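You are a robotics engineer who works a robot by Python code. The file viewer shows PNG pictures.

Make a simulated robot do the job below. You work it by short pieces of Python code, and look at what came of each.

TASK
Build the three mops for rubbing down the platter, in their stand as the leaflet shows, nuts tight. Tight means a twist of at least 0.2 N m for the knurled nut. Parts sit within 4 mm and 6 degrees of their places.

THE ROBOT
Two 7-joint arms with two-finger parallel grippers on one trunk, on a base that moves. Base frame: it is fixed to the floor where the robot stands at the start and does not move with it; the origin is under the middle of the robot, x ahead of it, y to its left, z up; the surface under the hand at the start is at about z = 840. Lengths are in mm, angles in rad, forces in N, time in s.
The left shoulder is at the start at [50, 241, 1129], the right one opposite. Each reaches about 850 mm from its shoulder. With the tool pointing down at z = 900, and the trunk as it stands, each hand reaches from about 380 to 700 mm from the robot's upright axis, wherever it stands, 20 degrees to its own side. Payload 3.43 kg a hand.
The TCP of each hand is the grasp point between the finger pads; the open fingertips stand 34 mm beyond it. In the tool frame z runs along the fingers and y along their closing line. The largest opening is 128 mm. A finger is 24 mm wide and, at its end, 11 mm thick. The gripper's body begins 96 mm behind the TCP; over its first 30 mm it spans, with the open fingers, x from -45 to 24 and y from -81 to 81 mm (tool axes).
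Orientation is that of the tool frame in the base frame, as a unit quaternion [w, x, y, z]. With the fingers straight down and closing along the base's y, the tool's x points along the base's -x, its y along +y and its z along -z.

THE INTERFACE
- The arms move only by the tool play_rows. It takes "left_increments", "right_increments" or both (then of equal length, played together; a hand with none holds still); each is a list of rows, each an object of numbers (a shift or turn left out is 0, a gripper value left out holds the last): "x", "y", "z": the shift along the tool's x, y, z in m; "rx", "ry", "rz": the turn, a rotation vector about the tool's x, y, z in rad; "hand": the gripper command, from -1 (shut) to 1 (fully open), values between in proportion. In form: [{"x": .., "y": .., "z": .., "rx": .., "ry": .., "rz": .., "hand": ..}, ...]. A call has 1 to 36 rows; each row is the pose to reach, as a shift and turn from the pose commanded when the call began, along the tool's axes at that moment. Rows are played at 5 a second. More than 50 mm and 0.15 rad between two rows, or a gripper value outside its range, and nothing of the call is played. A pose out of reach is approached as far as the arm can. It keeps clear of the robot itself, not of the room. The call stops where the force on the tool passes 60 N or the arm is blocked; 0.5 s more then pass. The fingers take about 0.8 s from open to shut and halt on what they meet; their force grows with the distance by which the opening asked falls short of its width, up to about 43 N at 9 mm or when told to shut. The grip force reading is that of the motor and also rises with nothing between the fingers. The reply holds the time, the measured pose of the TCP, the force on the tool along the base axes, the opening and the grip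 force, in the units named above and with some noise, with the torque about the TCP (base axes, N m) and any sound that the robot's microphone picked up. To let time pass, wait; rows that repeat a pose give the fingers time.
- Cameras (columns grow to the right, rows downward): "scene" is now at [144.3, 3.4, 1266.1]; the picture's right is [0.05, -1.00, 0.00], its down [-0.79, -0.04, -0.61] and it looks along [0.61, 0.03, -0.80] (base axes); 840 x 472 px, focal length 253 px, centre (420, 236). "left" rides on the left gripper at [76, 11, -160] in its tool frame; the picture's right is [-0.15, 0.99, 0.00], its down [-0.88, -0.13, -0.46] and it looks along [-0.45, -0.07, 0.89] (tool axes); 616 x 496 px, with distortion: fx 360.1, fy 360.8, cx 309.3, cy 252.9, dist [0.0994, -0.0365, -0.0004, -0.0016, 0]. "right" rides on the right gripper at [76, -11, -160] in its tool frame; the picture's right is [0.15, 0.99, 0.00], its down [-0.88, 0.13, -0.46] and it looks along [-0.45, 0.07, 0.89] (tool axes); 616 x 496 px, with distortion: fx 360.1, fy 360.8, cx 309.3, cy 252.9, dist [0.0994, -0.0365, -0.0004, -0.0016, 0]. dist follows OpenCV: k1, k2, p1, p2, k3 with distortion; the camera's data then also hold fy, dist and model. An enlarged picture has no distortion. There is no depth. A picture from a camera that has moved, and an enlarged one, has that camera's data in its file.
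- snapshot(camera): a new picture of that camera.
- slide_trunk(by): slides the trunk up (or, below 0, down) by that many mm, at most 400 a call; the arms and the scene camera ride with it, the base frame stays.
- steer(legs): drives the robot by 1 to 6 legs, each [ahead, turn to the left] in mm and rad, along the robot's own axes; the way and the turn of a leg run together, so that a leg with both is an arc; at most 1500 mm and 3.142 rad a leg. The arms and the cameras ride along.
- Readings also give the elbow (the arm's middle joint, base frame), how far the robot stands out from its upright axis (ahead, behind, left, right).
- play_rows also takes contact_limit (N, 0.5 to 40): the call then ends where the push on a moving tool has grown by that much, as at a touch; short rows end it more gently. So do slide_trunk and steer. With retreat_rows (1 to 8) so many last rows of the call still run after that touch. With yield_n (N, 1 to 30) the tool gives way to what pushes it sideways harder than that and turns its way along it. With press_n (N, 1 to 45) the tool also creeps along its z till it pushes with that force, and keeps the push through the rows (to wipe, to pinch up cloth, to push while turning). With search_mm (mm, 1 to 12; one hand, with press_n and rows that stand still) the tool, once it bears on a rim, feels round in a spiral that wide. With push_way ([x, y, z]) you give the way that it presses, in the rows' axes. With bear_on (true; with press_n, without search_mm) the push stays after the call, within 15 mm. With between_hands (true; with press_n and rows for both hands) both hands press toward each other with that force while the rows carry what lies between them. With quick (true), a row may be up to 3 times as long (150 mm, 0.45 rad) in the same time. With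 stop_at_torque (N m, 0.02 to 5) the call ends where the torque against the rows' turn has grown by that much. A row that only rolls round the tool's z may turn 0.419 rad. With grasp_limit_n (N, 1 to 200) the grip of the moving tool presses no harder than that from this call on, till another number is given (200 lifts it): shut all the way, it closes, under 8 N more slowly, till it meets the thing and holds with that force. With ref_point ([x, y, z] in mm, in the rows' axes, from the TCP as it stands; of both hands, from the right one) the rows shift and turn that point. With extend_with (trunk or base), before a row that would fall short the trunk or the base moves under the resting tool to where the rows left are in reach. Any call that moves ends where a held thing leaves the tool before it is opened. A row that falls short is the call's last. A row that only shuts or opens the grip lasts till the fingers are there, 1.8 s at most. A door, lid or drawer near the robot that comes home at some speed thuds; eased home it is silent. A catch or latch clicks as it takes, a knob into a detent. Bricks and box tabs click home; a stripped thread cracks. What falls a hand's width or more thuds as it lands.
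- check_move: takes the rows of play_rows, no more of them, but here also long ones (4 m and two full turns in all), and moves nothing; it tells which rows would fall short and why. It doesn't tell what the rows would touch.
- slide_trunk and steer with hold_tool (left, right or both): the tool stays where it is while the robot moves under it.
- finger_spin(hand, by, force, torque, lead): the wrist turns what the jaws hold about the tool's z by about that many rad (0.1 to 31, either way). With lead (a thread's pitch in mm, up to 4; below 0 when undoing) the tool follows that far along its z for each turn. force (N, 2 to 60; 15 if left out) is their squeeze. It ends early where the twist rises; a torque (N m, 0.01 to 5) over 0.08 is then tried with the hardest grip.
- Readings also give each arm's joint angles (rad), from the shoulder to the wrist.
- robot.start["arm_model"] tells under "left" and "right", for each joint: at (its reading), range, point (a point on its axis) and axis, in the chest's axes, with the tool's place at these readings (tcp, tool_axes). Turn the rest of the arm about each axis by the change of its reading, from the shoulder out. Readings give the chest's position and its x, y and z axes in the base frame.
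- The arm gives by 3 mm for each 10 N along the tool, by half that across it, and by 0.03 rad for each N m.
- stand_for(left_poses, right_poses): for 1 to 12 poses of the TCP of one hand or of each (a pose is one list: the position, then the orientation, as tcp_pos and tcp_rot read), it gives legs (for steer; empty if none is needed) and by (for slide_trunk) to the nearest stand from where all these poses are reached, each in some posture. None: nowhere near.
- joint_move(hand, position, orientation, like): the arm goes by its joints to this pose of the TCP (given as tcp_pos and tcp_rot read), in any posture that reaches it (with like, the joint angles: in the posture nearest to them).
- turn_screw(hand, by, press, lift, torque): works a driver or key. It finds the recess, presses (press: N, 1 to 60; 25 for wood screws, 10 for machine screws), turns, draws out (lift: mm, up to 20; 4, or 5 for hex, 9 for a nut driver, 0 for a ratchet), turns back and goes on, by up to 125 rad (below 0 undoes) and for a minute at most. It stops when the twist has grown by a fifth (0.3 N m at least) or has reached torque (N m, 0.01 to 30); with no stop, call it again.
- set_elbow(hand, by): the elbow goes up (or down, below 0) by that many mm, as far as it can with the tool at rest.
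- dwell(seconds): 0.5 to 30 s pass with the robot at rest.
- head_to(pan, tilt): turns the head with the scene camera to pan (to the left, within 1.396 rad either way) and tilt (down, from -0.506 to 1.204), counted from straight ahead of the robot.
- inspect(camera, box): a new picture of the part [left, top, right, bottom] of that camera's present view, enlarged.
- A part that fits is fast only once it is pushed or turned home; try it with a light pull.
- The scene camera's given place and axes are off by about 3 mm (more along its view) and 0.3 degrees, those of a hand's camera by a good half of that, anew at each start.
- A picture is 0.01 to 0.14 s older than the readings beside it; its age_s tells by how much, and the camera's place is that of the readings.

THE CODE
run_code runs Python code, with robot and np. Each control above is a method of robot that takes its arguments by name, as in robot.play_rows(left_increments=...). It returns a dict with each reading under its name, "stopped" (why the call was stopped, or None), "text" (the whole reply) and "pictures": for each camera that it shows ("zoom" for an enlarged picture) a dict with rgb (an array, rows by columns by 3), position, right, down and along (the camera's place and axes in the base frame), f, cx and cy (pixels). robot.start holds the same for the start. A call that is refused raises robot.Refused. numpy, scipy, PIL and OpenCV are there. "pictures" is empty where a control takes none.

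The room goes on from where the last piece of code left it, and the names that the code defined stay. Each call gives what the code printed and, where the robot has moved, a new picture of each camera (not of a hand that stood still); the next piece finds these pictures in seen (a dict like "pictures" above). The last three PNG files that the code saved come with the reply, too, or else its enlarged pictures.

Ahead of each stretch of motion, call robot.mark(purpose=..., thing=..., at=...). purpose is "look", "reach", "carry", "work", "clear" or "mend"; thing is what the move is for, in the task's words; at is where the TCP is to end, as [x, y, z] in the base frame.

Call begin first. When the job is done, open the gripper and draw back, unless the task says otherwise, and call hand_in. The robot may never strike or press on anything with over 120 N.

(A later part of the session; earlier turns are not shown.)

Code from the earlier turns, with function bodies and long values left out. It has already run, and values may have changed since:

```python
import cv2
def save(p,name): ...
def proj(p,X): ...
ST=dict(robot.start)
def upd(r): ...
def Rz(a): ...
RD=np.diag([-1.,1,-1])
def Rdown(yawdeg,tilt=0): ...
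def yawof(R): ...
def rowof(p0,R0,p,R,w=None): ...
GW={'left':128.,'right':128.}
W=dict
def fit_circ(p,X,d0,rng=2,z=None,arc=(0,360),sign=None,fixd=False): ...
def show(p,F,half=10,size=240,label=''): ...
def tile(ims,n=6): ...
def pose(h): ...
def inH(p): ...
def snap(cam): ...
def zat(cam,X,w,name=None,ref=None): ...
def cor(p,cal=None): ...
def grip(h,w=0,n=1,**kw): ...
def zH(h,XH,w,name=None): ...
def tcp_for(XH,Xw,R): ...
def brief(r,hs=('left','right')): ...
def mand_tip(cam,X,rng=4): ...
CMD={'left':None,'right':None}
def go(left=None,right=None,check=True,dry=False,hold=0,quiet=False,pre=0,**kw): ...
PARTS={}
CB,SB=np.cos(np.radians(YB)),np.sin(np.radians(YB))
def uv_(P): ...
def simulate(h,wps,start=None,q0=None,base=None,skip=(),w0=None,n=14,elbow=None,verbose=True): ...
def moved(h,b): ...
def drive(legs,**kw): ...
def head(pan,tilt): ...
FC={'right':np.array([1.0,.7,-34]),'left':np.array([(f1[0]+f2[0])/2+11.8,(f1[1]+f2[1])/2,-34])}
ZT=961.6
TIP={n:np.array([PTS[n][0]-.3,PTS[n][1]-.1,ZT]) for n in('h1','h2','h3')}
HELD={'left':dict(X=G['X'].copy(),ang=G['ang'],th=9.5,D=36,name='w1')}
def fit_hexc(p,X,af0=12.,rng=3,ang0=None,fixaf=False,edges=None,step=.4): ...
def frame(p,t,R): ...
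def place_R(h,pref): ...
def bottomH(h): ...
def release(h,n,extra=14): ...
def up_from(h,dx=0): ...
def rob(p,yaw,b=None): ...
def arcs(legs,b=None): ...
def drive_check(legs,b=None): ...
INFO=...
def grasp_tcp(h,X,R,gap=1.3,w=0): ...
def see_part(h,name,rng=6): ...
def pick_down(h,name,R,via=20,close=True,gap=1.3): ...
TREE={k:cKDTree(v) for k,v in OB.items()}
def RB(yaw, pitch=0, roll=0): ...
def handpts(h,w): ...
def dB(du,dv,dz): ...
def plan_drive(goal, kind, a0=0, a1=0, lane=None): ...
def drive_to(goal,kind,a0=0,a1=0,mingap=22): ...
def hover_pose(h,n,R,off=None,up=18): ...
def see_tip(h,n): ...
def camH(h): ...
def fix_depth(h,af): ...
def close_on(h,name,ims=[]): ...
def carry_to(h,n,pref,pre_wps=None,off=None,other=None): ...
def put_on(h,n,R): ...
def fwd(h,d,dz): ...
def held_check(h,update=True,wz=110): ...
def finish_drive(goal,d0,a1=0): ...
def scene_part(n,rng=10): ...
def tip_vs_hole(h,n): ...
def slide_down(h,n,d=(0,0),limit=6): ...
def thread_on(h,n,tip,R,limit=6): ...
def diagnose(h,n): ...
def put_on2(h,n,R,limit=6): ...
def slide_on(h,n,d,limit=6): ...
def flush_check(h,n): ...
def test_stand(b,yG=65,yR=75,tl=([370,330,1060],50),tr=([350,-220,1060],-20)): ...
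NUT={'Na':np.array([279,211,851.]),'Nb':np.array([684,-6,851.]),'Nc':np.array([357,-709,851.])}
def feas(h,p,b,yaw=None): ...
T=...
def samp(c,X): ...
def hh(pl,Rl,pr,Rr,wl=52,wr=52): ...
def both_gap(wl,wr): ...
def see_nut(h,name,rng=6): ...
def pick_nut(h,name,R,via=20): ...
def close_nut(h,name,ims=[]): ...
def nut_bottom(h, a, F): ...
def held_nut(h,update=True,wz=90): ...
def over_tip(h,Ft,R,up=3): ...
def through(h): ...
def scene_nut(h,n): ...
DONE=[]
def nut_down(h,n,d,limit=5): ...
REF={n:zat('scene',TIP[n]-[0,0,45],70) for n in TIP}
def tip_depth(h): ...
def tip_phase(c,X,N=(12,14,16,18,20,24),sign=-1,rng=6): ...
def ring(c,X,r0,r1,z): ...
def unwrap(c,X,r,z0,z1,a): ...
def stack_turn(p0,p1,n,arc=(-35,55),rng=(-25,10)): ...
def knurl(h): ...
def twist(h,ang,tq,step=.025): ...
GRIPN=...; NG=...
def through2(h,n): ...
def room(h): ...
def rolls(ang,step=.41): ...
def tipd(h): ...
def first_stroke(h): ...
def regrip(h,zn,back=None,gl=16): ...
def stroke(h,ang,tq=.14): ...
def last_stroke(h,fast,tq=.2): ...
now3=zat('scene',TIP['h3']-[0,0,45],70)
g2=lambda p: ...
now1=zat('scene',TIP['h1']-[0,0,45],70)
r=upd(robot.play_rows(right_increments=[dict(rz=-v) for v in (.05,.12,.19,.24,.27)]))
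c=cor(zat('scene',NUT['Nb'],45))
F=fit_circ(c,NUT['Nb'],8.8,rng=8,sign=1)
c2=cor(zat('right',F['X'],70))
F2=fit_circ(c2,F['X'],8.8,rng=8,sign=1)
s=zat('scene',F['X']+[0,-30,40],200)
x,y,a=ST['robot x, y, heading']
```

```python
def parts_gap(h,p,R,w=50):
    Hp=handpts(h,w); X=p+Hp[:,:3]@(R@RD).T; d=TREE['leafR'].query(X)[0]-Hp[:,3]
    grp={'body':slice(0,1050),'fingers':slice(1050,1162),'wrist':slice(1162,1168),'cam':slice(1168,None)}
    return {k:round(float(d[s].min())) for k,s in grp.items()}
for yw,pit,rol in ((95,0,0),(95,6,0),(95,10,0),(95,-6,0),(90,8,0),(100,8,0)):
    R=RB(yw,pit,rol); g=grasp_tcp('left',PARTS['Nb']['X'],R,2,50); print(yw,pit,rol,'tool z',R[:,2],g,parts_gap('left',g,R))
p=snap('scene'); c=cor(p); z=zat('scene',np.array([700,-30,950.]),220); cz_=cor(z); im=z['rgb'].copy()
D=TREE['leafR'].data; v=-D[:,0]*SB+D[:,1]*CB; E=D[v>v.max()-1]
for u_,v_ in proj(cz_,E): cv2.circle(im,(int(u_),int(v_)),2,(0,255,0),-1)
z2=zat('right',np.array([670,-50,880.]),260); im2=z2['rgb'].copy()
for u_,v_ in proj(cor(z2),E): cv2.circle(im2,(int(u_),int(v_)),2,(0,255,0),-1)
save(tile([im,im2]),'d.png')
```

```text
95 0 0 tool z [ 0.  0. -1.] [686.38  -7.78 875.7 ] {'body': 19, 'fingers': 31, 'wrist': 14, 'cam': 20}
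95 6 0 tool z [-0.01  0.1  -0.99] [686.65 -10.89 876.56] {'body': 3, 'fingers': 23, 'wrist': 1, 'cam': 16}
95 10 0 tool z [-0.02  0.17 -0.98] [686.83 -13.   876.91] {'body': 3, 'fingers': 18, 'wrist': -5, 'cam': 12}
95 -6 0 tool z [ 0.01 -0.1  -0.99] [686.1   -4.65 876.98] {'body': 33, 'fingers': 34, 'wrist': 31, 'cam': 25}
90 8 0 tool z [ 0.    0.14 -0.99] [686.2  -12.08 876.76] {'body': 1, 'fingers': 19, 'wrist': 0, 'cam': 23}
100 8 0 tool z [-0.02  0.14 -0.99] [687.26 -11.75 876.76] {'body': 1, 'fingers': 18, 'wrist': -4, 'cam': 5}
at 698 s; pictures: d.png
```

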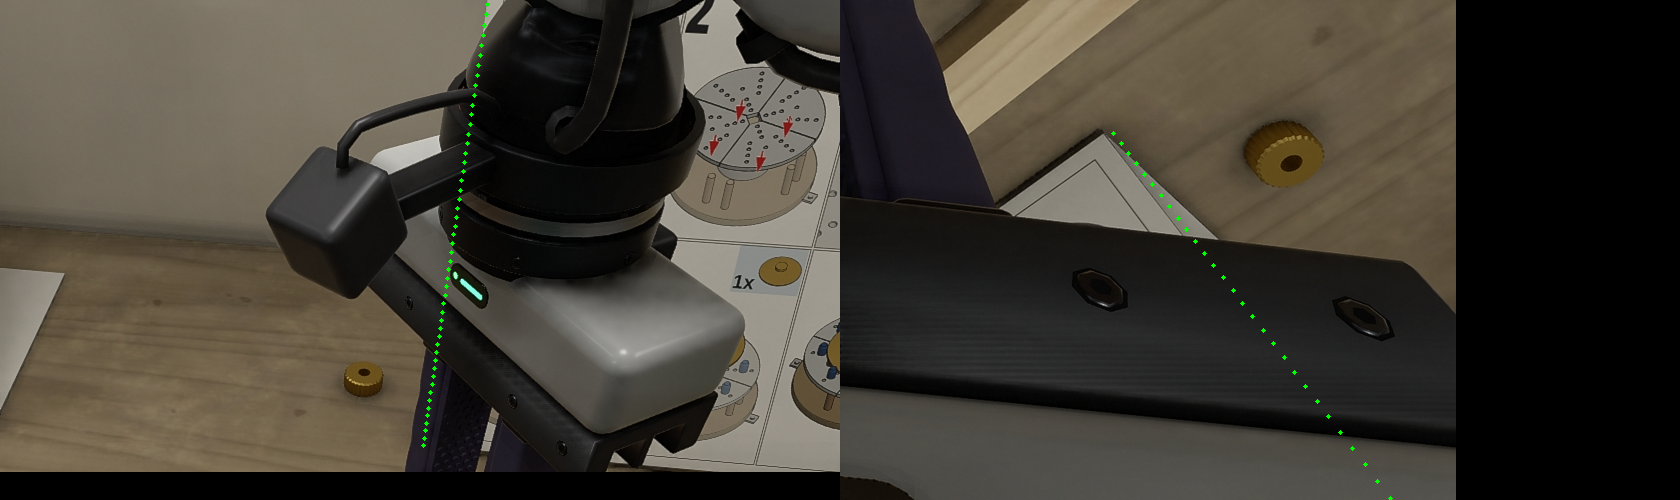

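```python
pT,RT=rob([370,-250,1060],-50)
robot.mark(purpose='clear',thing='knurled nut on the BUFF mandrel',at=pT.round().tolist())
HELD.pop('right'); grip('right',46); CMD['right']=None; DONE.append('h3')
wr=[up_from('right'),W(p=pT,R=RT,w=60)]
simulate('right',wr,n=10,skip=('h3',))
r=go(right=wr)
if r and not r['stopped']:
    legs=[[0,round(-.33-ST['robot x, y, heading'][2],3)]]; drive_check(legs)
    robot.mark(purpose='reach',thing='knurled nut',at=[686,-5,877])
    r=drive(legs)
```

```text
right ikerr 0.0 margin 0.09 q [ 1.8   0.99 -1.31  2.03 -1.24  1.91 -1.17] elb [ 269. -541. 1189.] {}
right [ 383.3 -283.5 1056.8] yaw -43.40 z [-0.0001, 0.0017] w 59.5 gf 0.0 F [0.6, 0.1, 0.2] T [-0.02, 0.03, 0.01] q [1.859, 1.002, -1.389, 2.026, -1.23, 1.874, -1.178] elb [264.3, -545.5, 1200.0]
t 701.8 base [-13.7, -78.8, 0.117] chest z 1141.6 stopped None []
  err [ 0.35  0.4  -3.2 ] [ 1.7  0.1 -1.8]
end -14 -79 -0.33 uv [-20. -77.] edge gap 82 leg gap 160
left [ 495.1   52.1 1048.4] yaw 86.31 z [-0.0019, -0.0028] w 50.1 gf 0.1 F [0.1, 0.3, -0.1] T [0.0, -0.01, 0.02] q [1.829, 0.984, -1.449, 1.763, -1.354, 1.869, -0.48] elb [359.8, 303.1, 1195.8]
right [ 256.  -435.7 1056.7] yaw -68.92 z [-0.0034, 0.0016] w 59.5 gf 0.0 F [0.3, -0.4, -0.2] T [-0.04, 0.05, -0.01] q [1.857, 0.998, -1.391, 2.021, -1.232, 1.874, -1.18] elb [37.4, -616.4, 1195.8]
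t 703.6 base [-14.6, -82.8, -0.333] chest z 1141.6 stopped None []
stands out [509.0, 280.0, 554.0, 555.0]
at 704 s; pictures: scene, right, left
```

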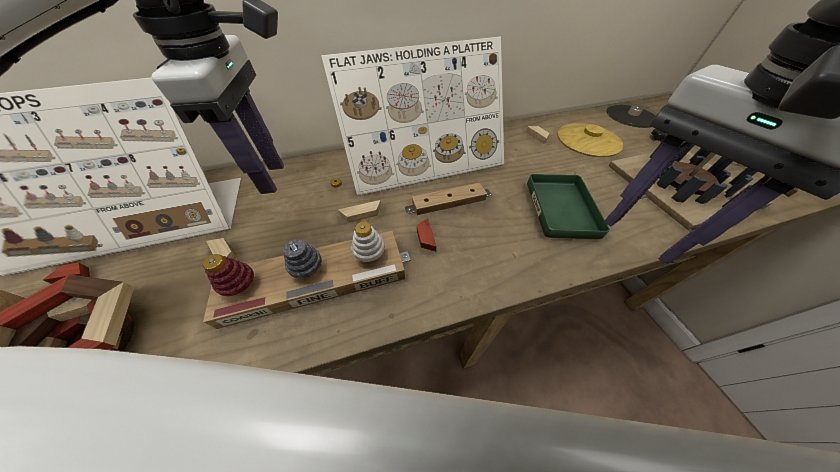

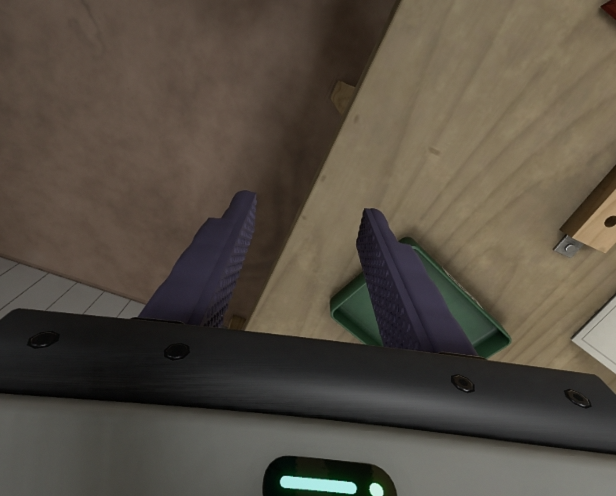

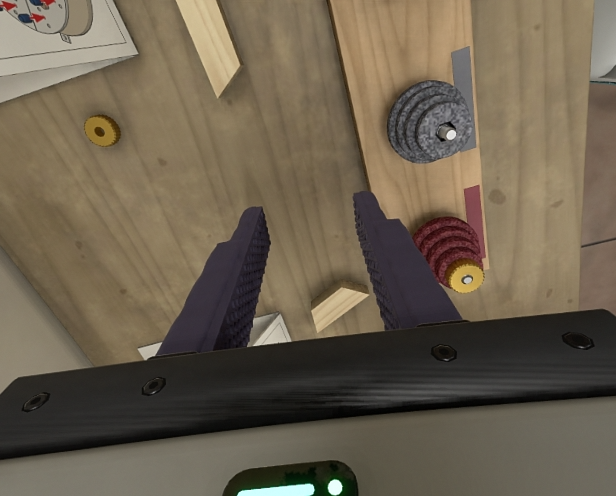

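```python
ok,F,im0=see_nut('left','Nb',8)
z=zat('scene',np.array([700,-50,970.]),300); im=z['rgb'].copy()
for u_,v_ in proj(cor(z),E): cv2.circle(im,(int(u_),int(v_)),2,(0,255,0),-1)
z2=snap('left'); im2=z2['rgb'].copy()
for u_,v_ in proj(cor(z2),E): cv2.circle(im2,(int(u_),int(v_)),1,(0,255,0),-1)
save(tile([im,im2]),'d.png')
NG=1.4; RNb=RB(93,-6.5,0); gNb=grasp_tcp('left',PARTS['Nb']['X'],RNb,NG,50); hB=gNb-RNb[:,2]*50
wl=[W(p=hB+[-30,32,62],R=RNb,b=55),W(p=hB)]
q,st=simulate('left',wl,n=24); simulate('left',[W(p=gNb)],start=st,q0=q,n=6)
print(gNb,hB,parts_gap('left',gNb,RNb),parts_gap('left',hB,RNb)); go(left=wl,dry=True)
t,R=pose('left'); print(robot.check_move(left_increments=[rowof(t,R,hB,RNb,50),rowof(t,R,gNb,RNb,50)])['text'])
```

```text
see Nb [678.76  -5.93 851.  ] d [-6.11 -0.07] dia 8.72 sc 5.0
left ikerr 0.0 margin 0.14 q [ 1.59  0.54 -1.52  0.79 -1.51  1.55 -0.93] elb [ 417.  176. 1147.] {'leafR': (38, 'hand', [680.0, 1.0, 926.0])}
left ikerr 0.0 margin 0.46 q [ 1.5   0.52 -1.54  0.77 -1.52  1.46 -0.94] elb [ 417.  171. 1124.] {'leafR': (32, 'hand', [680.0, -5.0, 876.0])}
[680.03  -4.53 876.47] [679.73   1.13 926.15] {'body': 34, 'fingers': 36, 'wrist': 35, 'cam': 32} {'body': 39, 'fingers': 38, 'wrist': 54, 'cam': 56}
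CHECK 9 rows: every row is in reach
every row is in reach
at 704 s; pictures: scene, d.png
```

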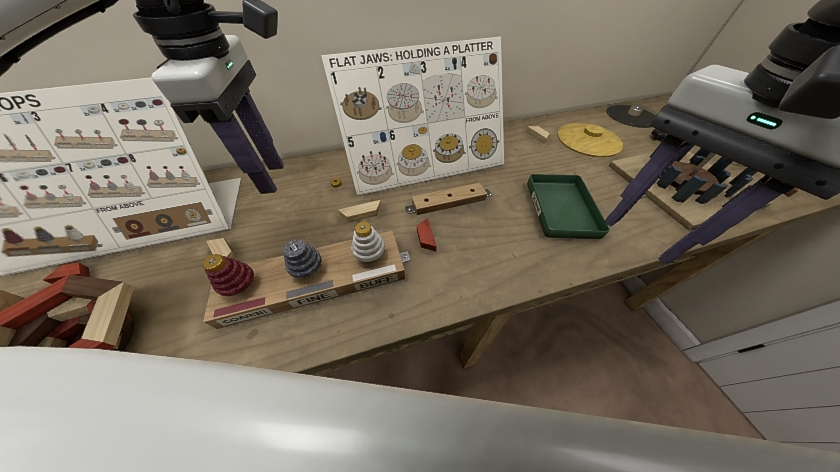

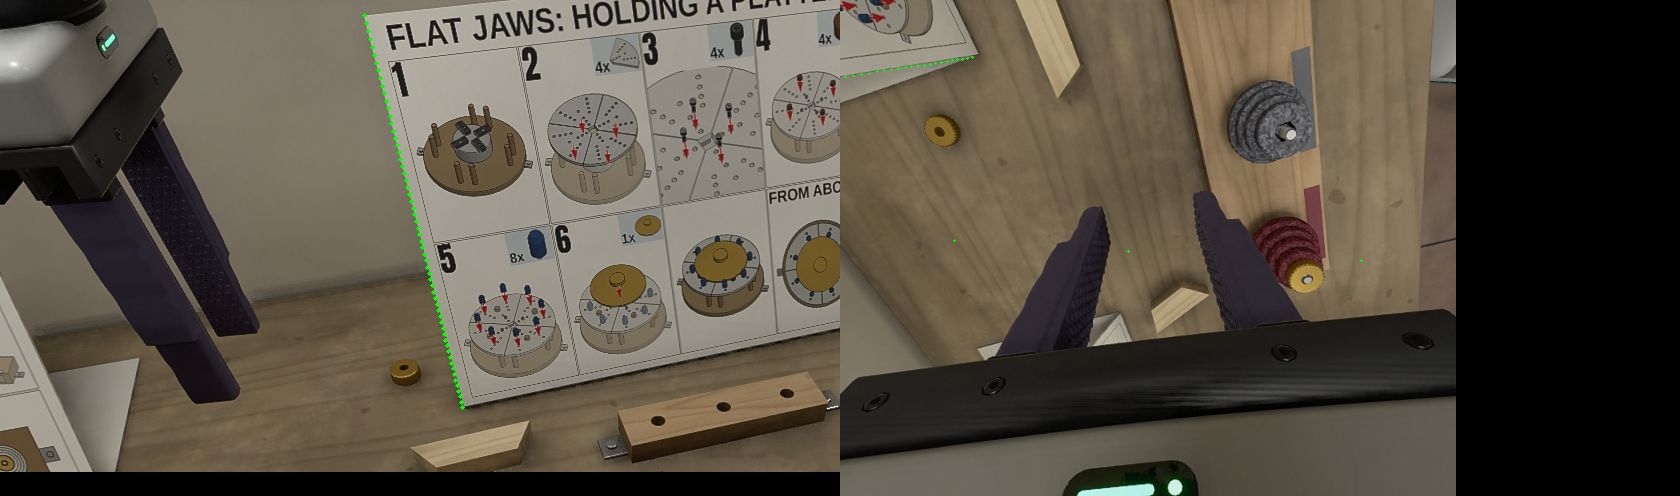

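```python
def held_nut(h,update=True,wz=90):
    P=HELD[h]; a=frame(inH(zH(h,P['X'],wz)),P['X'],P['R'])
    F=fit_circ(a,np.zeros(3),8.8,rng=2.,sign=None)
    print('held',P['name'],'moved',F['X'][:2],'dia %.2f sc %.1f'%(F['d'],F['sc']))
    im=show(a,F,16,400)
    if update and F['sc']>2.8 and abs(F['d']-8.8)<.25: P['X']=P['X']+P['R']@F['X']
    return F,a,im
def close_nut(h,name,ims=[]):
    D,th=INFO[name]; F=PARTS[name]; t,Rt=pose(h); Rh=Rt@RD; XH=Rh.T@(F['X']-t)
    r=grip(h,0,grasp_limit_n=GRIPN); print('width',ST[h+'_gripper_width'],'gf',ST[h+'_grip_force'],'F',ST[h+'_ft_force'])
    HELD[h]=dict(name=name,D=D,th=th,X=np.array([XH[0],FC[h][1],XH[2]]),R=Rh.T@Rz(np.radians(yawof(Rt))))
    F,a,im=held_nut(h); save(tile(ims+[im]),'a.png'); return abs(ST[h+'_gripper_width']-D)<3.6
def pick_nut(h,name,R,via=20):
    D,th=INFO[name]; ok,F,im=see_nut(h,name); ims=[im]
    if not ok: save(tile(ims),'a.png'); print('NOT SURE'); return False
    tp=grasp_tcp(h,F['X'],R,NG,GW[h]); print(parts_gap(h,tp,R))
    r=go(**{h:[W(p=tp-R[:,2]*via,R=R,v=16,b=12),W(p=tp,v=9)]})
    if r is None or r['stopped']: return False
    ok,F,im=see_nut(h,name,4); ims.append(im); t,Rt=pose(h); Rh=Rt@RD; XH=Rh.T@(F['X']-[0,0,4.5]-t); print('middle in hand',XH,'FC',FC[h],'overlap %.1f'%(XH[2]+38.5))
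    save(tile(ims),'a.png')
    if not(ok and abs(XH[1]-FC[h][1])<4 and abs(XH[0]-FC[h][0])<3.5 and 6.3<XH[2]+38.5<10.8): print('NOT CLOSED'); return False
    return close_nut(h,name,ims)
robot.mark(purpose='reach',thing='knurled nut',at=gNb.round().tolist())
r=go(left=wl,hold=1)
if r and not r['stopped']: ok=pick_nut('left','Nb',RNb); print(ok,HELD)
```

```text
left [678.7   1.9 927.7] yaw 93.11 z [0.0094, -0.1072] w 50.1 gf 0.0 F [0.1, -0.7, 0.7] T [0.03, -0.03, 0.0] q [1.576, 0.545, -1.497, 0.805, -1.534, 1.562, -0.923] elb [416.7, 178.5, 1148.0]
t 705.9 base [-14.6, -82.8, -0.333] chest z 1141.6 stopped None []
  err [-1.03  0.77  1.55] [ 5.8 -3.3  1.9]
see Nb [679.62  -4.27 851.  ] d [0.86 1.66] dia 8.76 sc 7.1
{'body': 35, 'fingers': 37, 'wrist': 36, 'cam': 31}
left [681.1  -2.1 878.2] yaw 93.10 z [0.0038, -0.1171] w 50.1 gf 0.1 F [-0.4, 0.1, 0.0] T [0.01, 0.0, 0.01] q [1.492, 0.524, -1.503, 0.764, -1.541, 1.473, -0.949] elb [418.3, 170.7, 1120.7]
t 707.3 base [-14.6, -82.8, -0.333] chest z 1141.6 stopped None []
  err [0.22 0.76 1.73] [-4.1  2.3  1.8]
see Nb [678.89  -5.17 851.  ] d [-0.73 -0.9 ] dia 8.79 sc 6.6
middle in hand [  0.79   2.29 -31.83] FC [  2.04   1.34 -34.  ] overlap 6.7
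width 25.7 gf 29.2 F [0.6, 0.8, 0.1]
held Nb moved [ 0.09 -0.09] dia 8.82 sc 6.4
True {'left': {'name': 'Nb', 'D': 27.6, 'th': 11.5, 'X': array([  0.35,   1.24, -27.35]), 'R': array([[ 0.99,  0.  , -0.12],
       [-0.  ,  1.  ,  0.  ],
       [ 0.12, -0.  ,  0.99]])}}
at 708 s; pictures: scene, left, a.png
```

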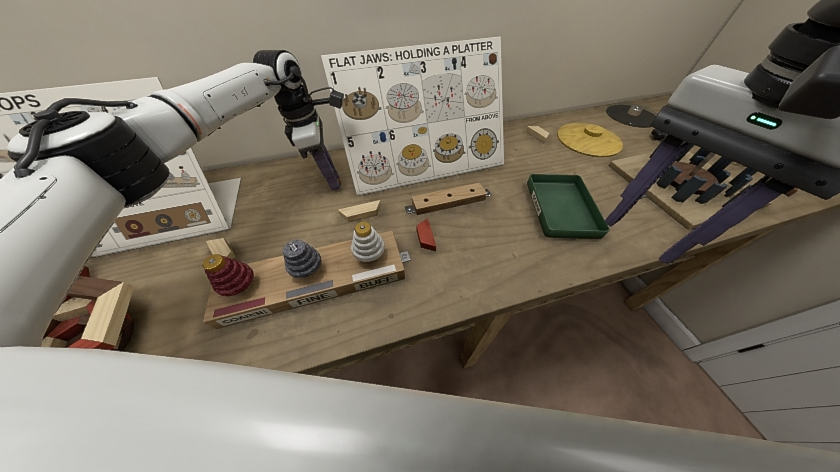

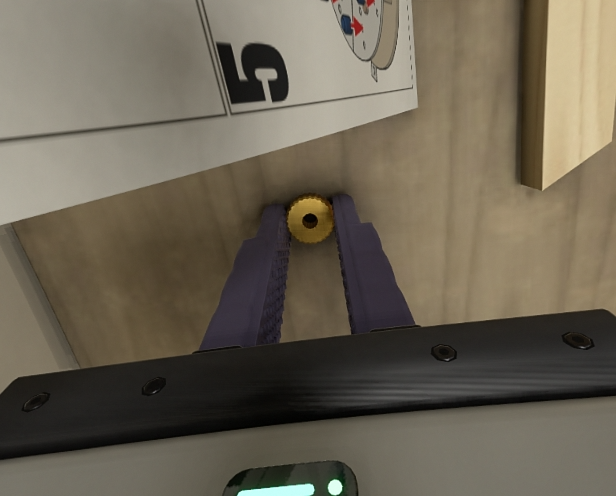

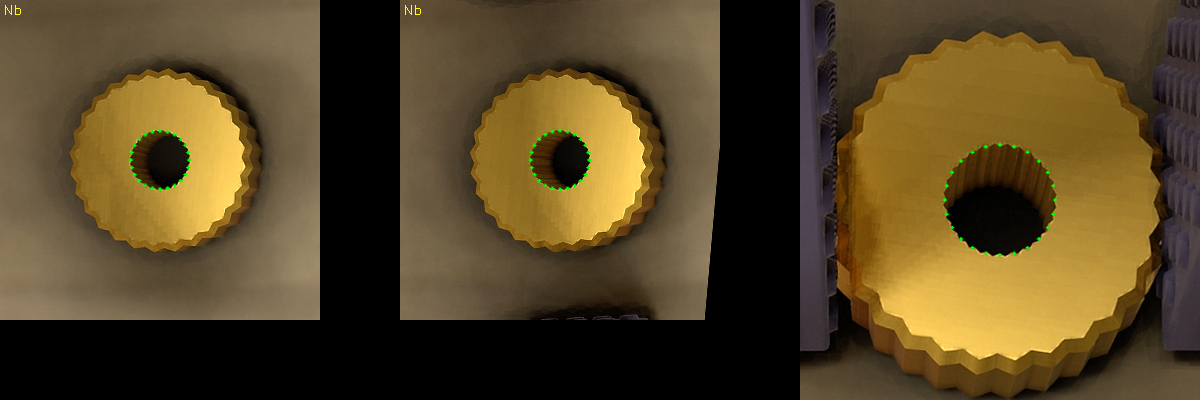

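```python
def nut_R(h,yaw): return Rz(np.radians(yaw))@HELD[h]['R'].T@RD
RN=nut_R('left',190); hp=hover_pose('left','h2',RN,up=16); t,Rc=pose('left')
wl=[W(p=t-Rc[:,2]*45,v=24,b=25),W(p=[t[0]-70,t[1]+45,1000],R=nut_R('left',100),b=60),W(p=[470,45,hp[2]+12],R=nut_R('left',150),b=50),W(p=hp,R=RN)]
q,st=simulate('left',wl,n=40); tp=tcp_for(bottomH('left'),TIP['h2'],RN)
simulate('left',[W(p=tp-[0,0,12]),W(R=Rdown(250),b=0),W(R=Rdown(150),b=0),W(R=Rdown(50),b=0),W(R=Rdown(-55))],start=st,q0=q,n=30,skip=('h2',))
print(hp,tp); go(left=wl,dry=True)
```

```text
left ikerr 0.0 margin 0.19 q [ 1.86  1.05 -1.45  2.32 -1.32  1.77  1.79] elb [ 348.  324. 1192.] {'leafR': (30, 'hand', [683.0, -2.0, 878.0]), 'h2': (23, 'hand', [374.0, 34.0, 1016.0])}
left ikerr 0.0 margin 0.19 q [ 1.6   1.07 -1.3   2.19 -1.38  1.8  -2.62] elb [ 352.  326. 1151.] {}
[ 374.41   33.58 1016.3 ] [ 397.84   37.71 1000.3 ]
CHECK 18 rows: every row is in reach
at 708 s; pictures: scene
```

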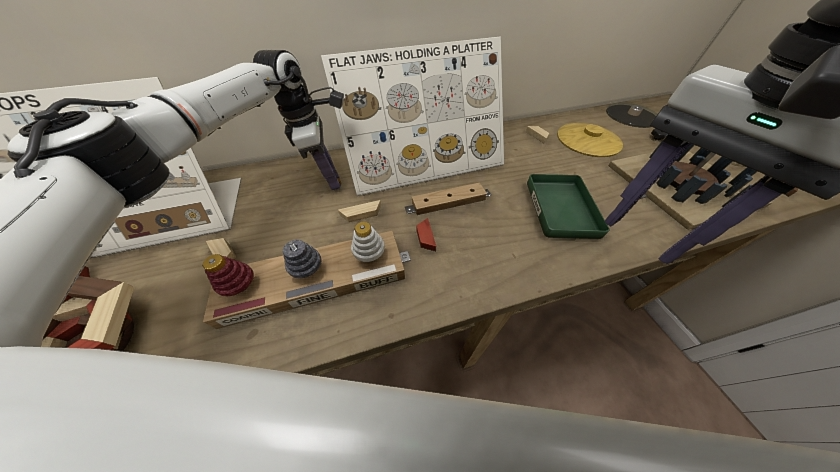

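```python
hp=hover_pose('left','h2',RN,off=[-31,0,0],up=16)
wl=[W(p=t-Rc[:,2]*45,v=24,b=25),W(p=[t[0]-70,t[1]+45,1000],R=nut_R('left',100),b=60),W(p=[490,48,hp[2]+8],R=nut_R('left',160),b=40),W(p=hp,R=RN)]
simulate('left',wl,n=40)
robot.mark(purpose='carry',thing='knurled nut onto the FINE mandrel',at=(tp-[0,0,8]).round().tolist())
r=go(left=wl,hold=1)
F,a,im=held_nut('left'); Ft,im2=see_tip('left','h2'); Bm=nut_bottom('left',a,F); print('bottom-top',(Bm['X']-F['X'])[:2],Bm['sc'])
print('phase',tip_phase(cor(zat('left',Ft['X'],50)),Ft['X'],N=(16,),rng=1)[1])
S,_=mand_tip('scene',TIP['h2'],4); print('scene tip',S['X']-TIP['h2'],S['sc'])
save(tile([im,show(a,Bm,16,400),im2]),'a.png')
```

```text
left ikerr 0.0 margin 0.23 q [ 1.82  1.07 -1.46  2.15 -1.41  1.78  1.6 ] elb [ 348.  327. 1184.] {'leafR': (30, 'hand', [683.0, -2.0, 878.0]), 'h2': (24, 'hand', [428.0, 43.0, 1016.0])}
left [ 428.4   42.9 1016.4] yaw -170.27 z [0.1121, 0.0221] w 25.7 gf 28.9 F [0.2, -0.1, -0.3] T [0.03, -0.03, -0.03] q [1.792, 1.068, -1.45, 2.157, -1.419, 1.777, 1.604] elb [350.3, 327.4, 1183.7]
t 712.4 base [-14.6, -82.8, -0.333] chest z 1148.3 stopped None []
  err [ 0.03 -0.19  0.1 ] [ 4.8  3.9 -4.7]
held Nb moved [-0.02 -0.  ] dia 8.83 sc 7.8
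tip h2 [396.8   34.61 961.6 ] d [-4.09 -2.31] sc 4.4
bottom-top [-0.12  0.03] 4.9201061225301554
phase {16: (8.5, 4.9)}
scene tip [ 2.63 -4.07  0.  ] 2.5533753693531756
at 712 s; pictures: scene, left, a.png
```

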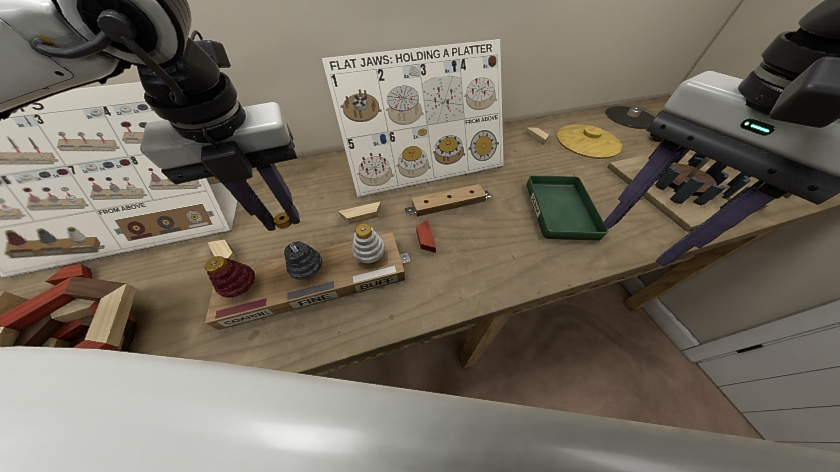

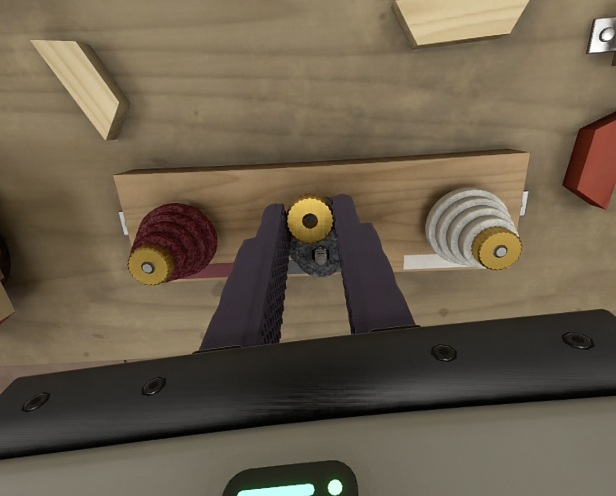

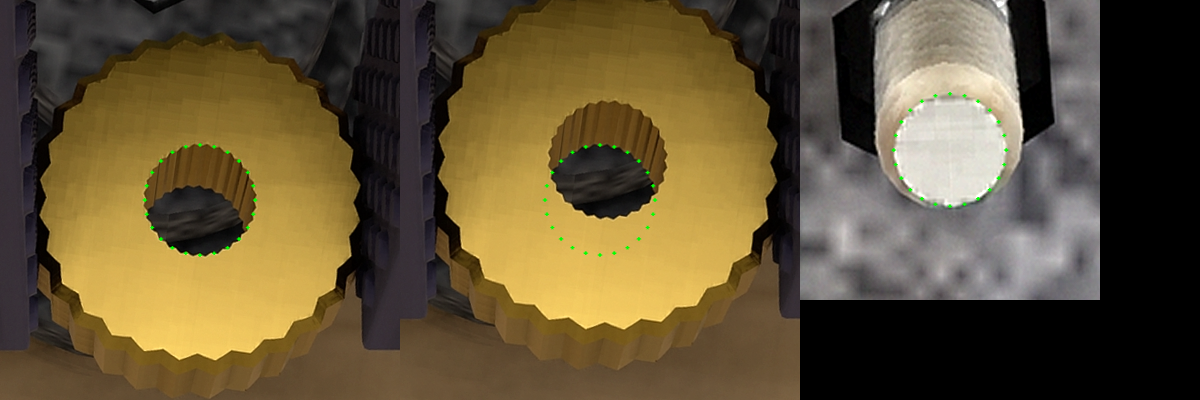

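```python
def ref3():
    X=np.array([*TIP['h3'][:2],959.9]); c=cor(zat('scene',X,80)); F=fit_circ(c,X,8.8,rng=2.5,fixd=True,sign=1); return F
cS=cor(zat('scene',TIP['h2'],60)); S=fit_circ(cS,TIP['h2'],6,fixd=True,rng=1.5); F3=ref3(); print('scene tip',S['X']-TIP['h2'],S['sc'],F3)
imS=show(cS,S,8,400); REF['h2']=zat('scene',TIP['h2']-[0,0,45],70)
d0=over_tip('left',Ft,RN,up=3)
h='left'; P=HELD[h]; t,R=pose(h); Rh=R@RD; Bh=bottomH(h); zb=(t+Rh@Bh)[2]; top=t+Rh@P['X']; Rn=Rh@P['R']
a=frame(inH(zH(h,P['X'],50)),Bh,P['R'])
G=fit_circ(a,np.array([0,0,ZT-zb]),6,rng=1.5,arc=(-40,40),fixd=True,sign=1)
dh=(Rn@np.array([*G['X'][:2],0]))[:2]; vh=Rn@a['position']; vh=vh[:2]/vh[2]
print('gap %.1f'%(zb-ZT),'tip in nut frame',G['X'][:2],'sc %.1f'%G['sc'],'world',dh,'nut tilt',Rn[:2,2])
F3b=ref3(); dr=(F3b['X']-F3['X'])[:2]
cs=cor(zat('scene',top,60)); Fs=fit_circ(cs,np.array([*TIP['h2'][:2],top[2]]),8.8,rng=4,fixd=True)
ds=S['X'][:2]+dr-Fs['X'][:2]; vs=cs['position']-top; vs=vs[:2]/vs[2]
A=np.array([[1,0,vh[0]],[0,1,vh[1]],[1,0,vs[0]],[0,1,vs[1]]]); sol=np.linalg.lstsq(A,np.r_[dh,ds],rcond=None)[0]
print('scene',ds,'sc %.1f'%Fs['sc'],'drift',dr,'sol',sol,'res %.2f'%np.abs(A@sol-np.r_[dh,ds]).max())
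save(tile([imS,show(a,G,8,500),show(cs,Fs,16,500)]),'a.png')
```

```text
scene tip [-1.3  -1.68  0.  ] 2.770246977979677 {'X': array([410.73, -77.63, 959.9 ]), 'd': 8.8, 'sc': np.float64(3.9809689014936245)}
by readings [0.01 0.88 5.5 ]
gap 5.5 tip in nut frame [ 0.22 -0.24] sc -0.4 world [-0.26  0.2 ] nut tilt [0.   0.01]
scene [-1.76 -1.36] sc 6.2 drift [-0.05  0.01] sol [-0.51 -0.19  1.6 ] res 0.39
at 714 s; pictures: scene, left, a.png
```

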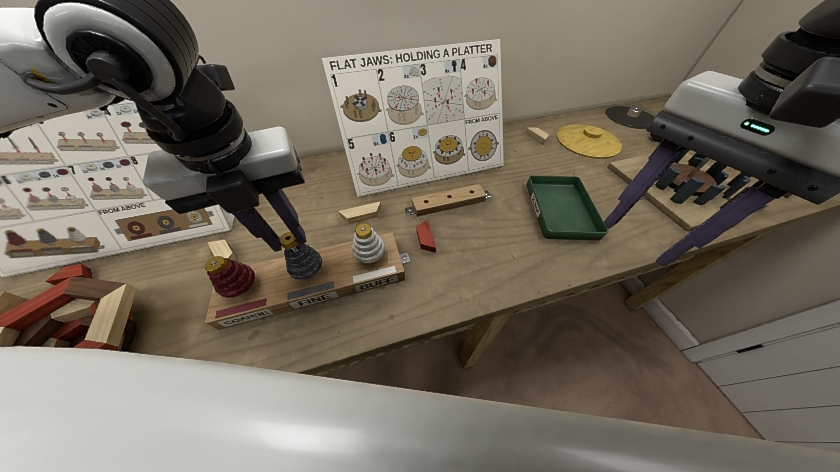

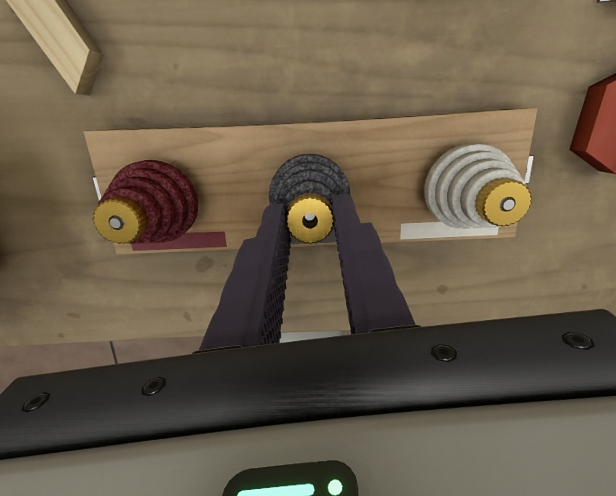

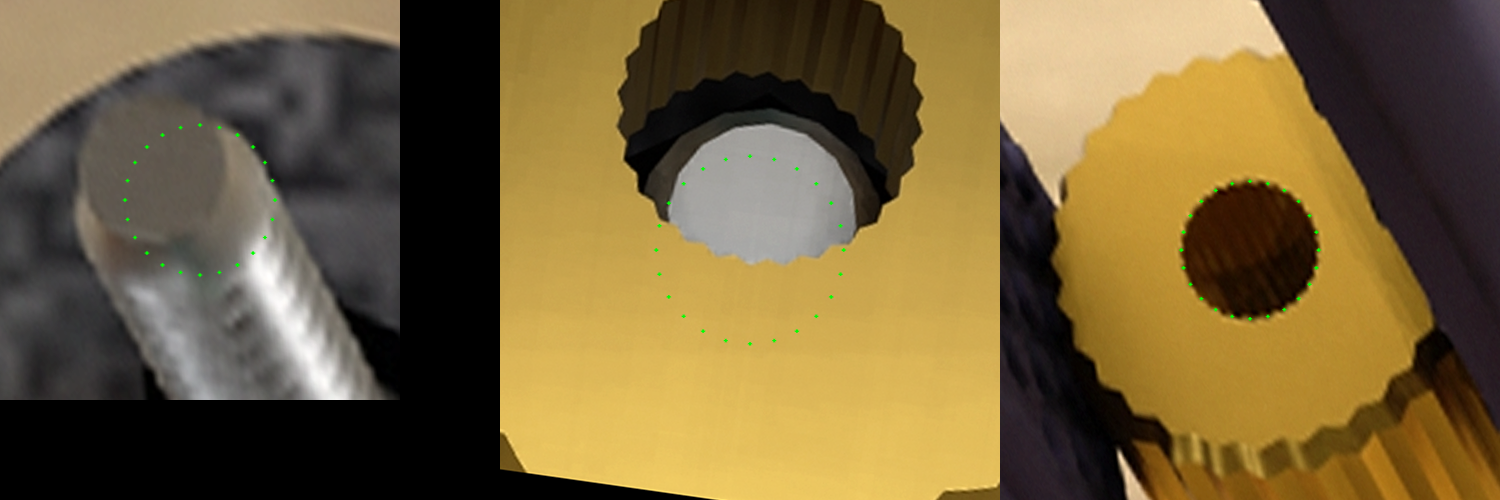

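```python
G=fit_circ(a,np.array([1.2,-.6,ZT-zb]),6,rng=.5,arc=(-75,75),fixd=True,sign=-1)
dh=(Rn@np.array([*G['X'][:2],0]))[:2]; S2=TIP['h2']+[.05,.22,0]
ds=S2[:2]+dr-Fs['X'][:2]; sol=np.linalg.lstsq(A,np.r_[dh,ds],rcond=None)[0]
print(G,dh,ds,'sol',sol,'res %.2f'%np.abs(A@sol-np.r_[dh,ds]).max())
save(tile([show(cS,dict(X=S2,d=6),8,400),show(a,G,8,500)]),'a.png')
```

```text
{'X': array([ 1.23, -0.63, -5.5 ]), 'd': 6, 'sc': np.float64(9.811421723749257)} [-1.32  0.41] [-0.42  0.54] sol [-1.09  0.3  -0.71] res 0.11
at 714 s; pictures: a.png
```

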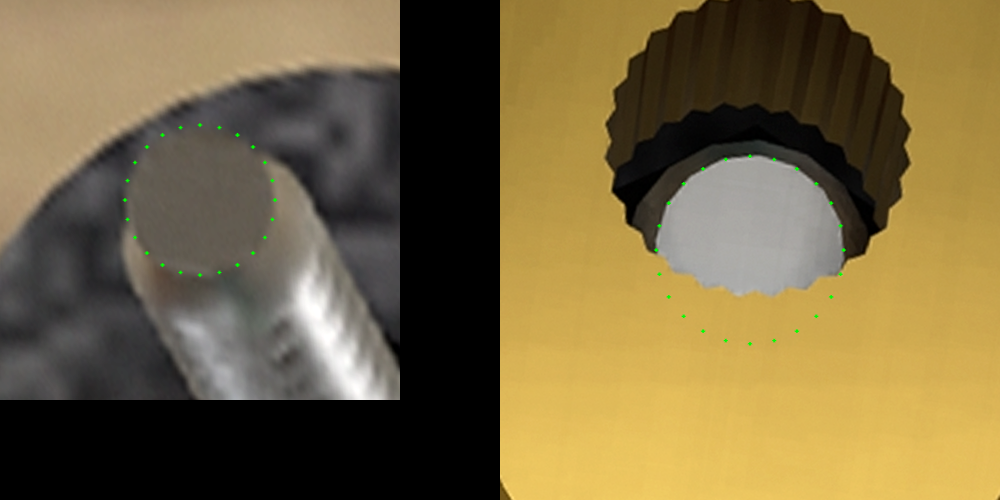

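```python
r=nut_down('left','h2',sol[:2])
F,a,im=held_nut('left',update=False); s=zat('scene',TIP['h2'],70); save(tile([im,s['rgb']]),'a.png')
t,R=pose('left'); print('nut top',t+(R@RD)@HELD['left']['X'])
```

```text
left [392.1  35.7 991.5] yaw -169.92 z [0.1139, 0.0142] w 25.7 gf 29.1 F [-0.6, 0.4, 0.8] T [0.06, -0.02, -0.03] q [1.747, 1.079, -1.457, 2.302, -1.445, 1.726, 1.738] elb [348.0, 328.3, 1176.5]
t 715.6 base [-14.6, -82.8, -0.334] chest z 1148.3 stopped stopped in row 7 (left hand): the force on the tool changed by as much as was asked; the commanded pose now lies on the row's line, as far along as the tool got ["stopped in row 7 (left hand): the force on the tool changed by as much as was asked; the commanded pose now lies on the row's line, as far along as the tool got"]
nut bottom z 952.8, below tip 8.8
held Nb moved [0. 0.] dia 8.81 sc 8.7
nut top [395.11  34.81 964.29]
at 716 s; pictures: scene, left, a.png
```

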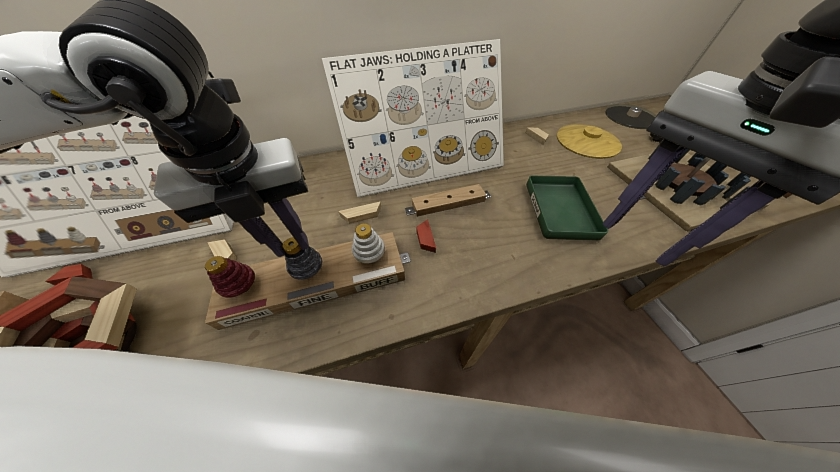

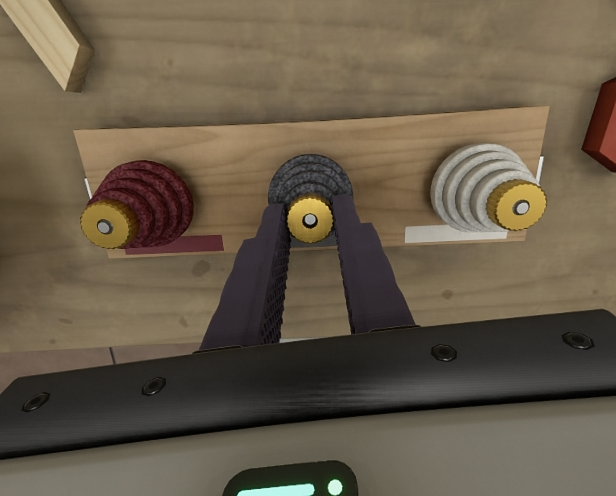

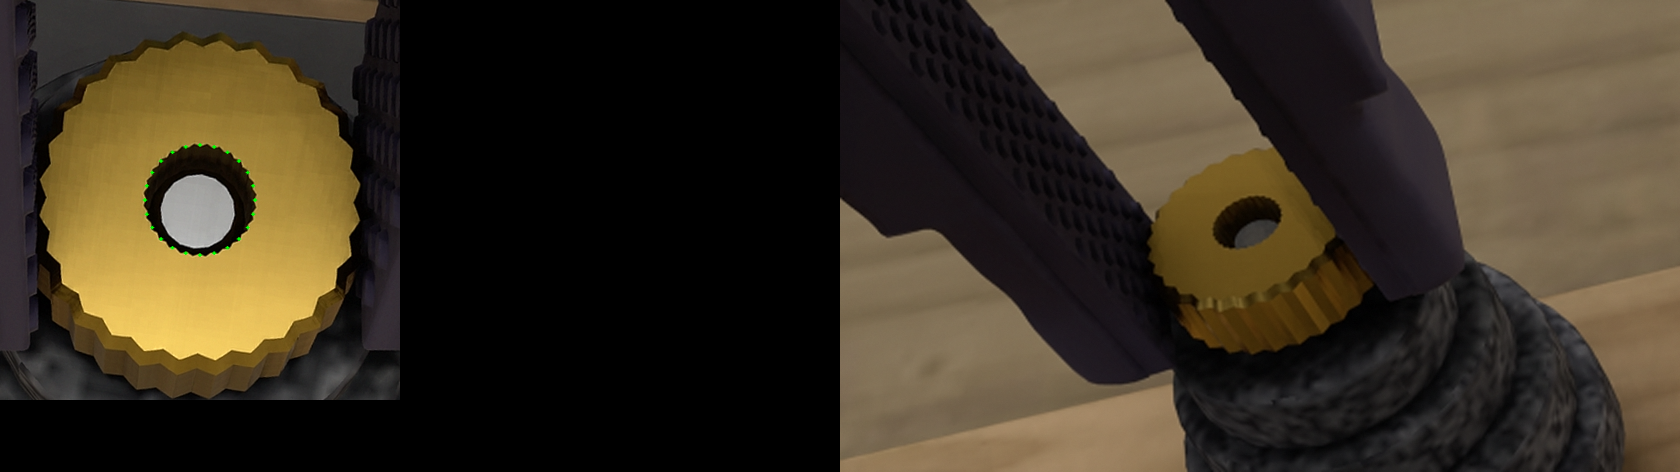

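```python
P=HELD['left']; t,R=pose('left'); c=t+(R@RD)@(P['X']-[FC['left'][0],FC['left'][1],0]); tgt=np.array([c[0],c[1],989.4]); print(tgt)
robot.mark(purpose='work',thing='knurled nut on the FINE mandrel',at=[*tgt[:2].round().tolist(),985])
grip('left',40); CMD['left']=None
r=go(left=[W(p=tgt,R=Rdown(245),v=46)],hold=1)
P['X']=np.array([2.04,1.34,-24.6]); P['R']=np.eye(3)
a=frame(inH(zH('left',P['X'],80)),P['X'],np.eye(3)); F=fit_circ(a,np.zeros(3),8.8,rng=4,fixd=True); print('nut off the hand axis',F)
save(show(a,F,22,500),'a.png')
if r and not r['stopped'] and F['sc']>3 and np.linalg.norm(F['X'][:2])<1.5:
    r=grip('left',0,grasp_limit_n=20); CMD['left']=None; brief(r,['left']); dz,im=tipd('left'); ims=[im]
    r=first_stroke('left'); dz,im=tipd('left'); ims.append(im); save(tile(ims),'b.png')
```

```text
[396.87  36.48 989.4 ]
left [397.6  34.5 988.2] yaw -114.72 z [0.0018, -0.0009] w 40.0 gf 0.0 F [0.1, -0.3, 0.5] T [-0.01, 0.01, 0.0] q [1.707, 1.084, -1.463, 2.21, -1.386, 1.714, 2.615] elb [348.4, 329.6, 1178.2]
t 718.6 base [-14.6, -82.8, -0.333] chest z 1153.7 stopped None []
  err [ 0.73 -1.98 -1.2 ] [-0.9 -1.8  4.9]
nut off the hand axis {'X': array([0.92, 0.81, 0.  ]), 'd': 8.8, 'sc': np.float64(5.68880198711055)}
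left [397.5  34.6 988.5] yaw -114.69 z [0.0021, -0.0011] w 25.7 gf 16.7 F [0.4, 0.0, 0.5] T [0.02, 0.02, 0.02] q [1.707, 1.086, -1.463, 2.21, -1.384, 1.716, 2.615] elb [348.4, 329.6, 1178.2]
t 720.1 base [-14.6, -82.8, -0.333] chest z 1153.7 stopped None []
   hole [ 0.71 -0.12] sc 5.7 tip above the nut top -3.15 sc 5.4
left [399.2  35.5 988. ] yaw -65.35 z [-0.0002, -0.0009] w 25.4 gf 20.7 F [0.3, -0.6, 2.4] T [-0.01, 0.01, 0.03] q [1.408, 1.045, -1.126, 2.206, -1.454, 1.862, -2.787] elb [356.3, 320.7, 1134.7]
t 724.0 base [-14.6, -82.8, -0.334] chest z 1153.7 stopped None []
stroke 5.42
   hole [ 0.73 -0.09] sc 7.8 tip above the nut top -2.39 sc 8.2
at 724 s; pictures: scene, left, a.png, b.png
```

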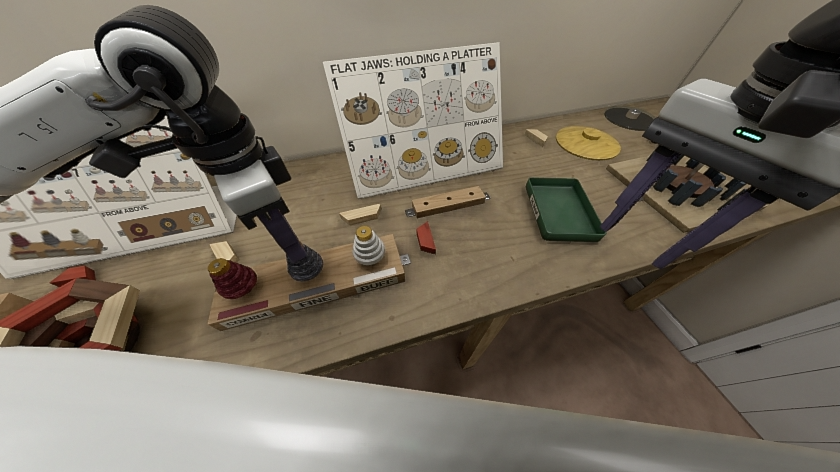

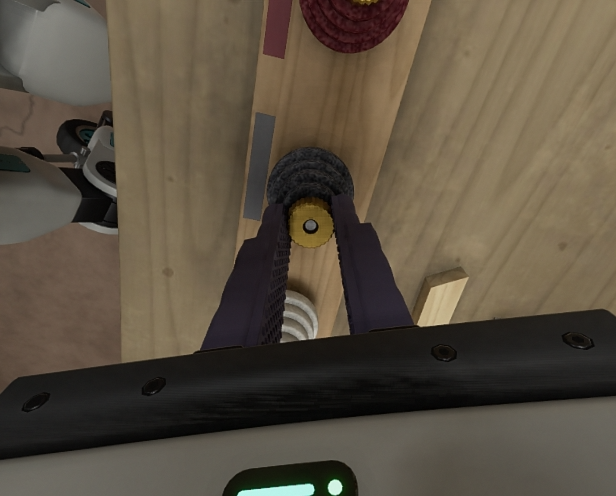

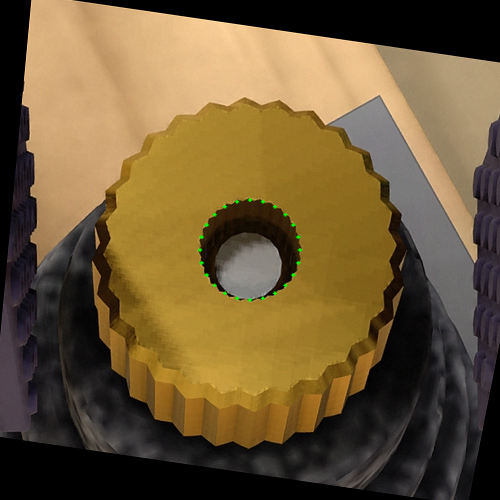

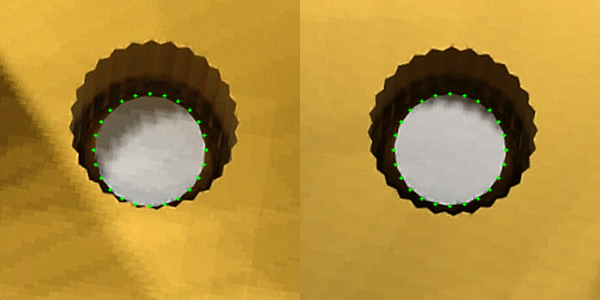

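```python
zn=988.6; ims=[]
for k in range(3):
    r=regrip('left',zn)
    if r is None: break
    ang=room('left')[0]-.16; r=stroke('left',ang); zn-=ang*.199
    dz,im=tipd('left'); ims.append(im)
    if r is None or r['stopped'] or max(np.abs(ST['left_ft_force']))>8: break
save(tile(ims),'a.png'); print(ST['left_joint angles'],ST['left_elbow'],zn)
```

```text
regrip: open z 987.2 nominal 988.6 now [398.2  37.4 987.3] w 26.0 F [0.1, -0.8, 0.7] q7 2.744
stroke 5.48 [398.3  37.9 985.9] F [-0.2, 0.4, -0.7] T [0.01, -0.01, 0.0] q7 -2.728 None
   hole [ 1.  -0.1] sc 7.6 tip above the nut top -1.30 sc 9.0
regrip: open z 985.9 nominal 987.5 now [397.5  35.7 988.2] w 26.1 F [0.7, 0.2, 0.8] q7 2.728
stroke 5.47 [398.8  35.4 987.9] F [2.2, -1.9, 0.2] T [-0.01, -0.14, 0.03] q7 -2.728 None
   hole [-0.5   0.02] sc 7.7 tip above the nut top -0.21 sc 8.9
regrip: open z 987.6 nominal 986.4 now [397.6  37.  986.6] w 25.5 F [-0.1, 0.3, 0.0] q7 2.73
stroke 5.47 [399.2  37.  983.8] F [0.3, -0.3, 0.6] T [-0.01, 0.0, 0.04] q7 -2.737 None
   hole [ 0.75 -0.07] sc 7.9 tip above the nut top 0.91 sc 8.9
[1.223, 0.995, -0.923, 2.211, -1.515, 1.96, -2.737] [357.2, 309.5, 1106.6] 985.332022
at 754 s; pictures: scene, a.png
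```

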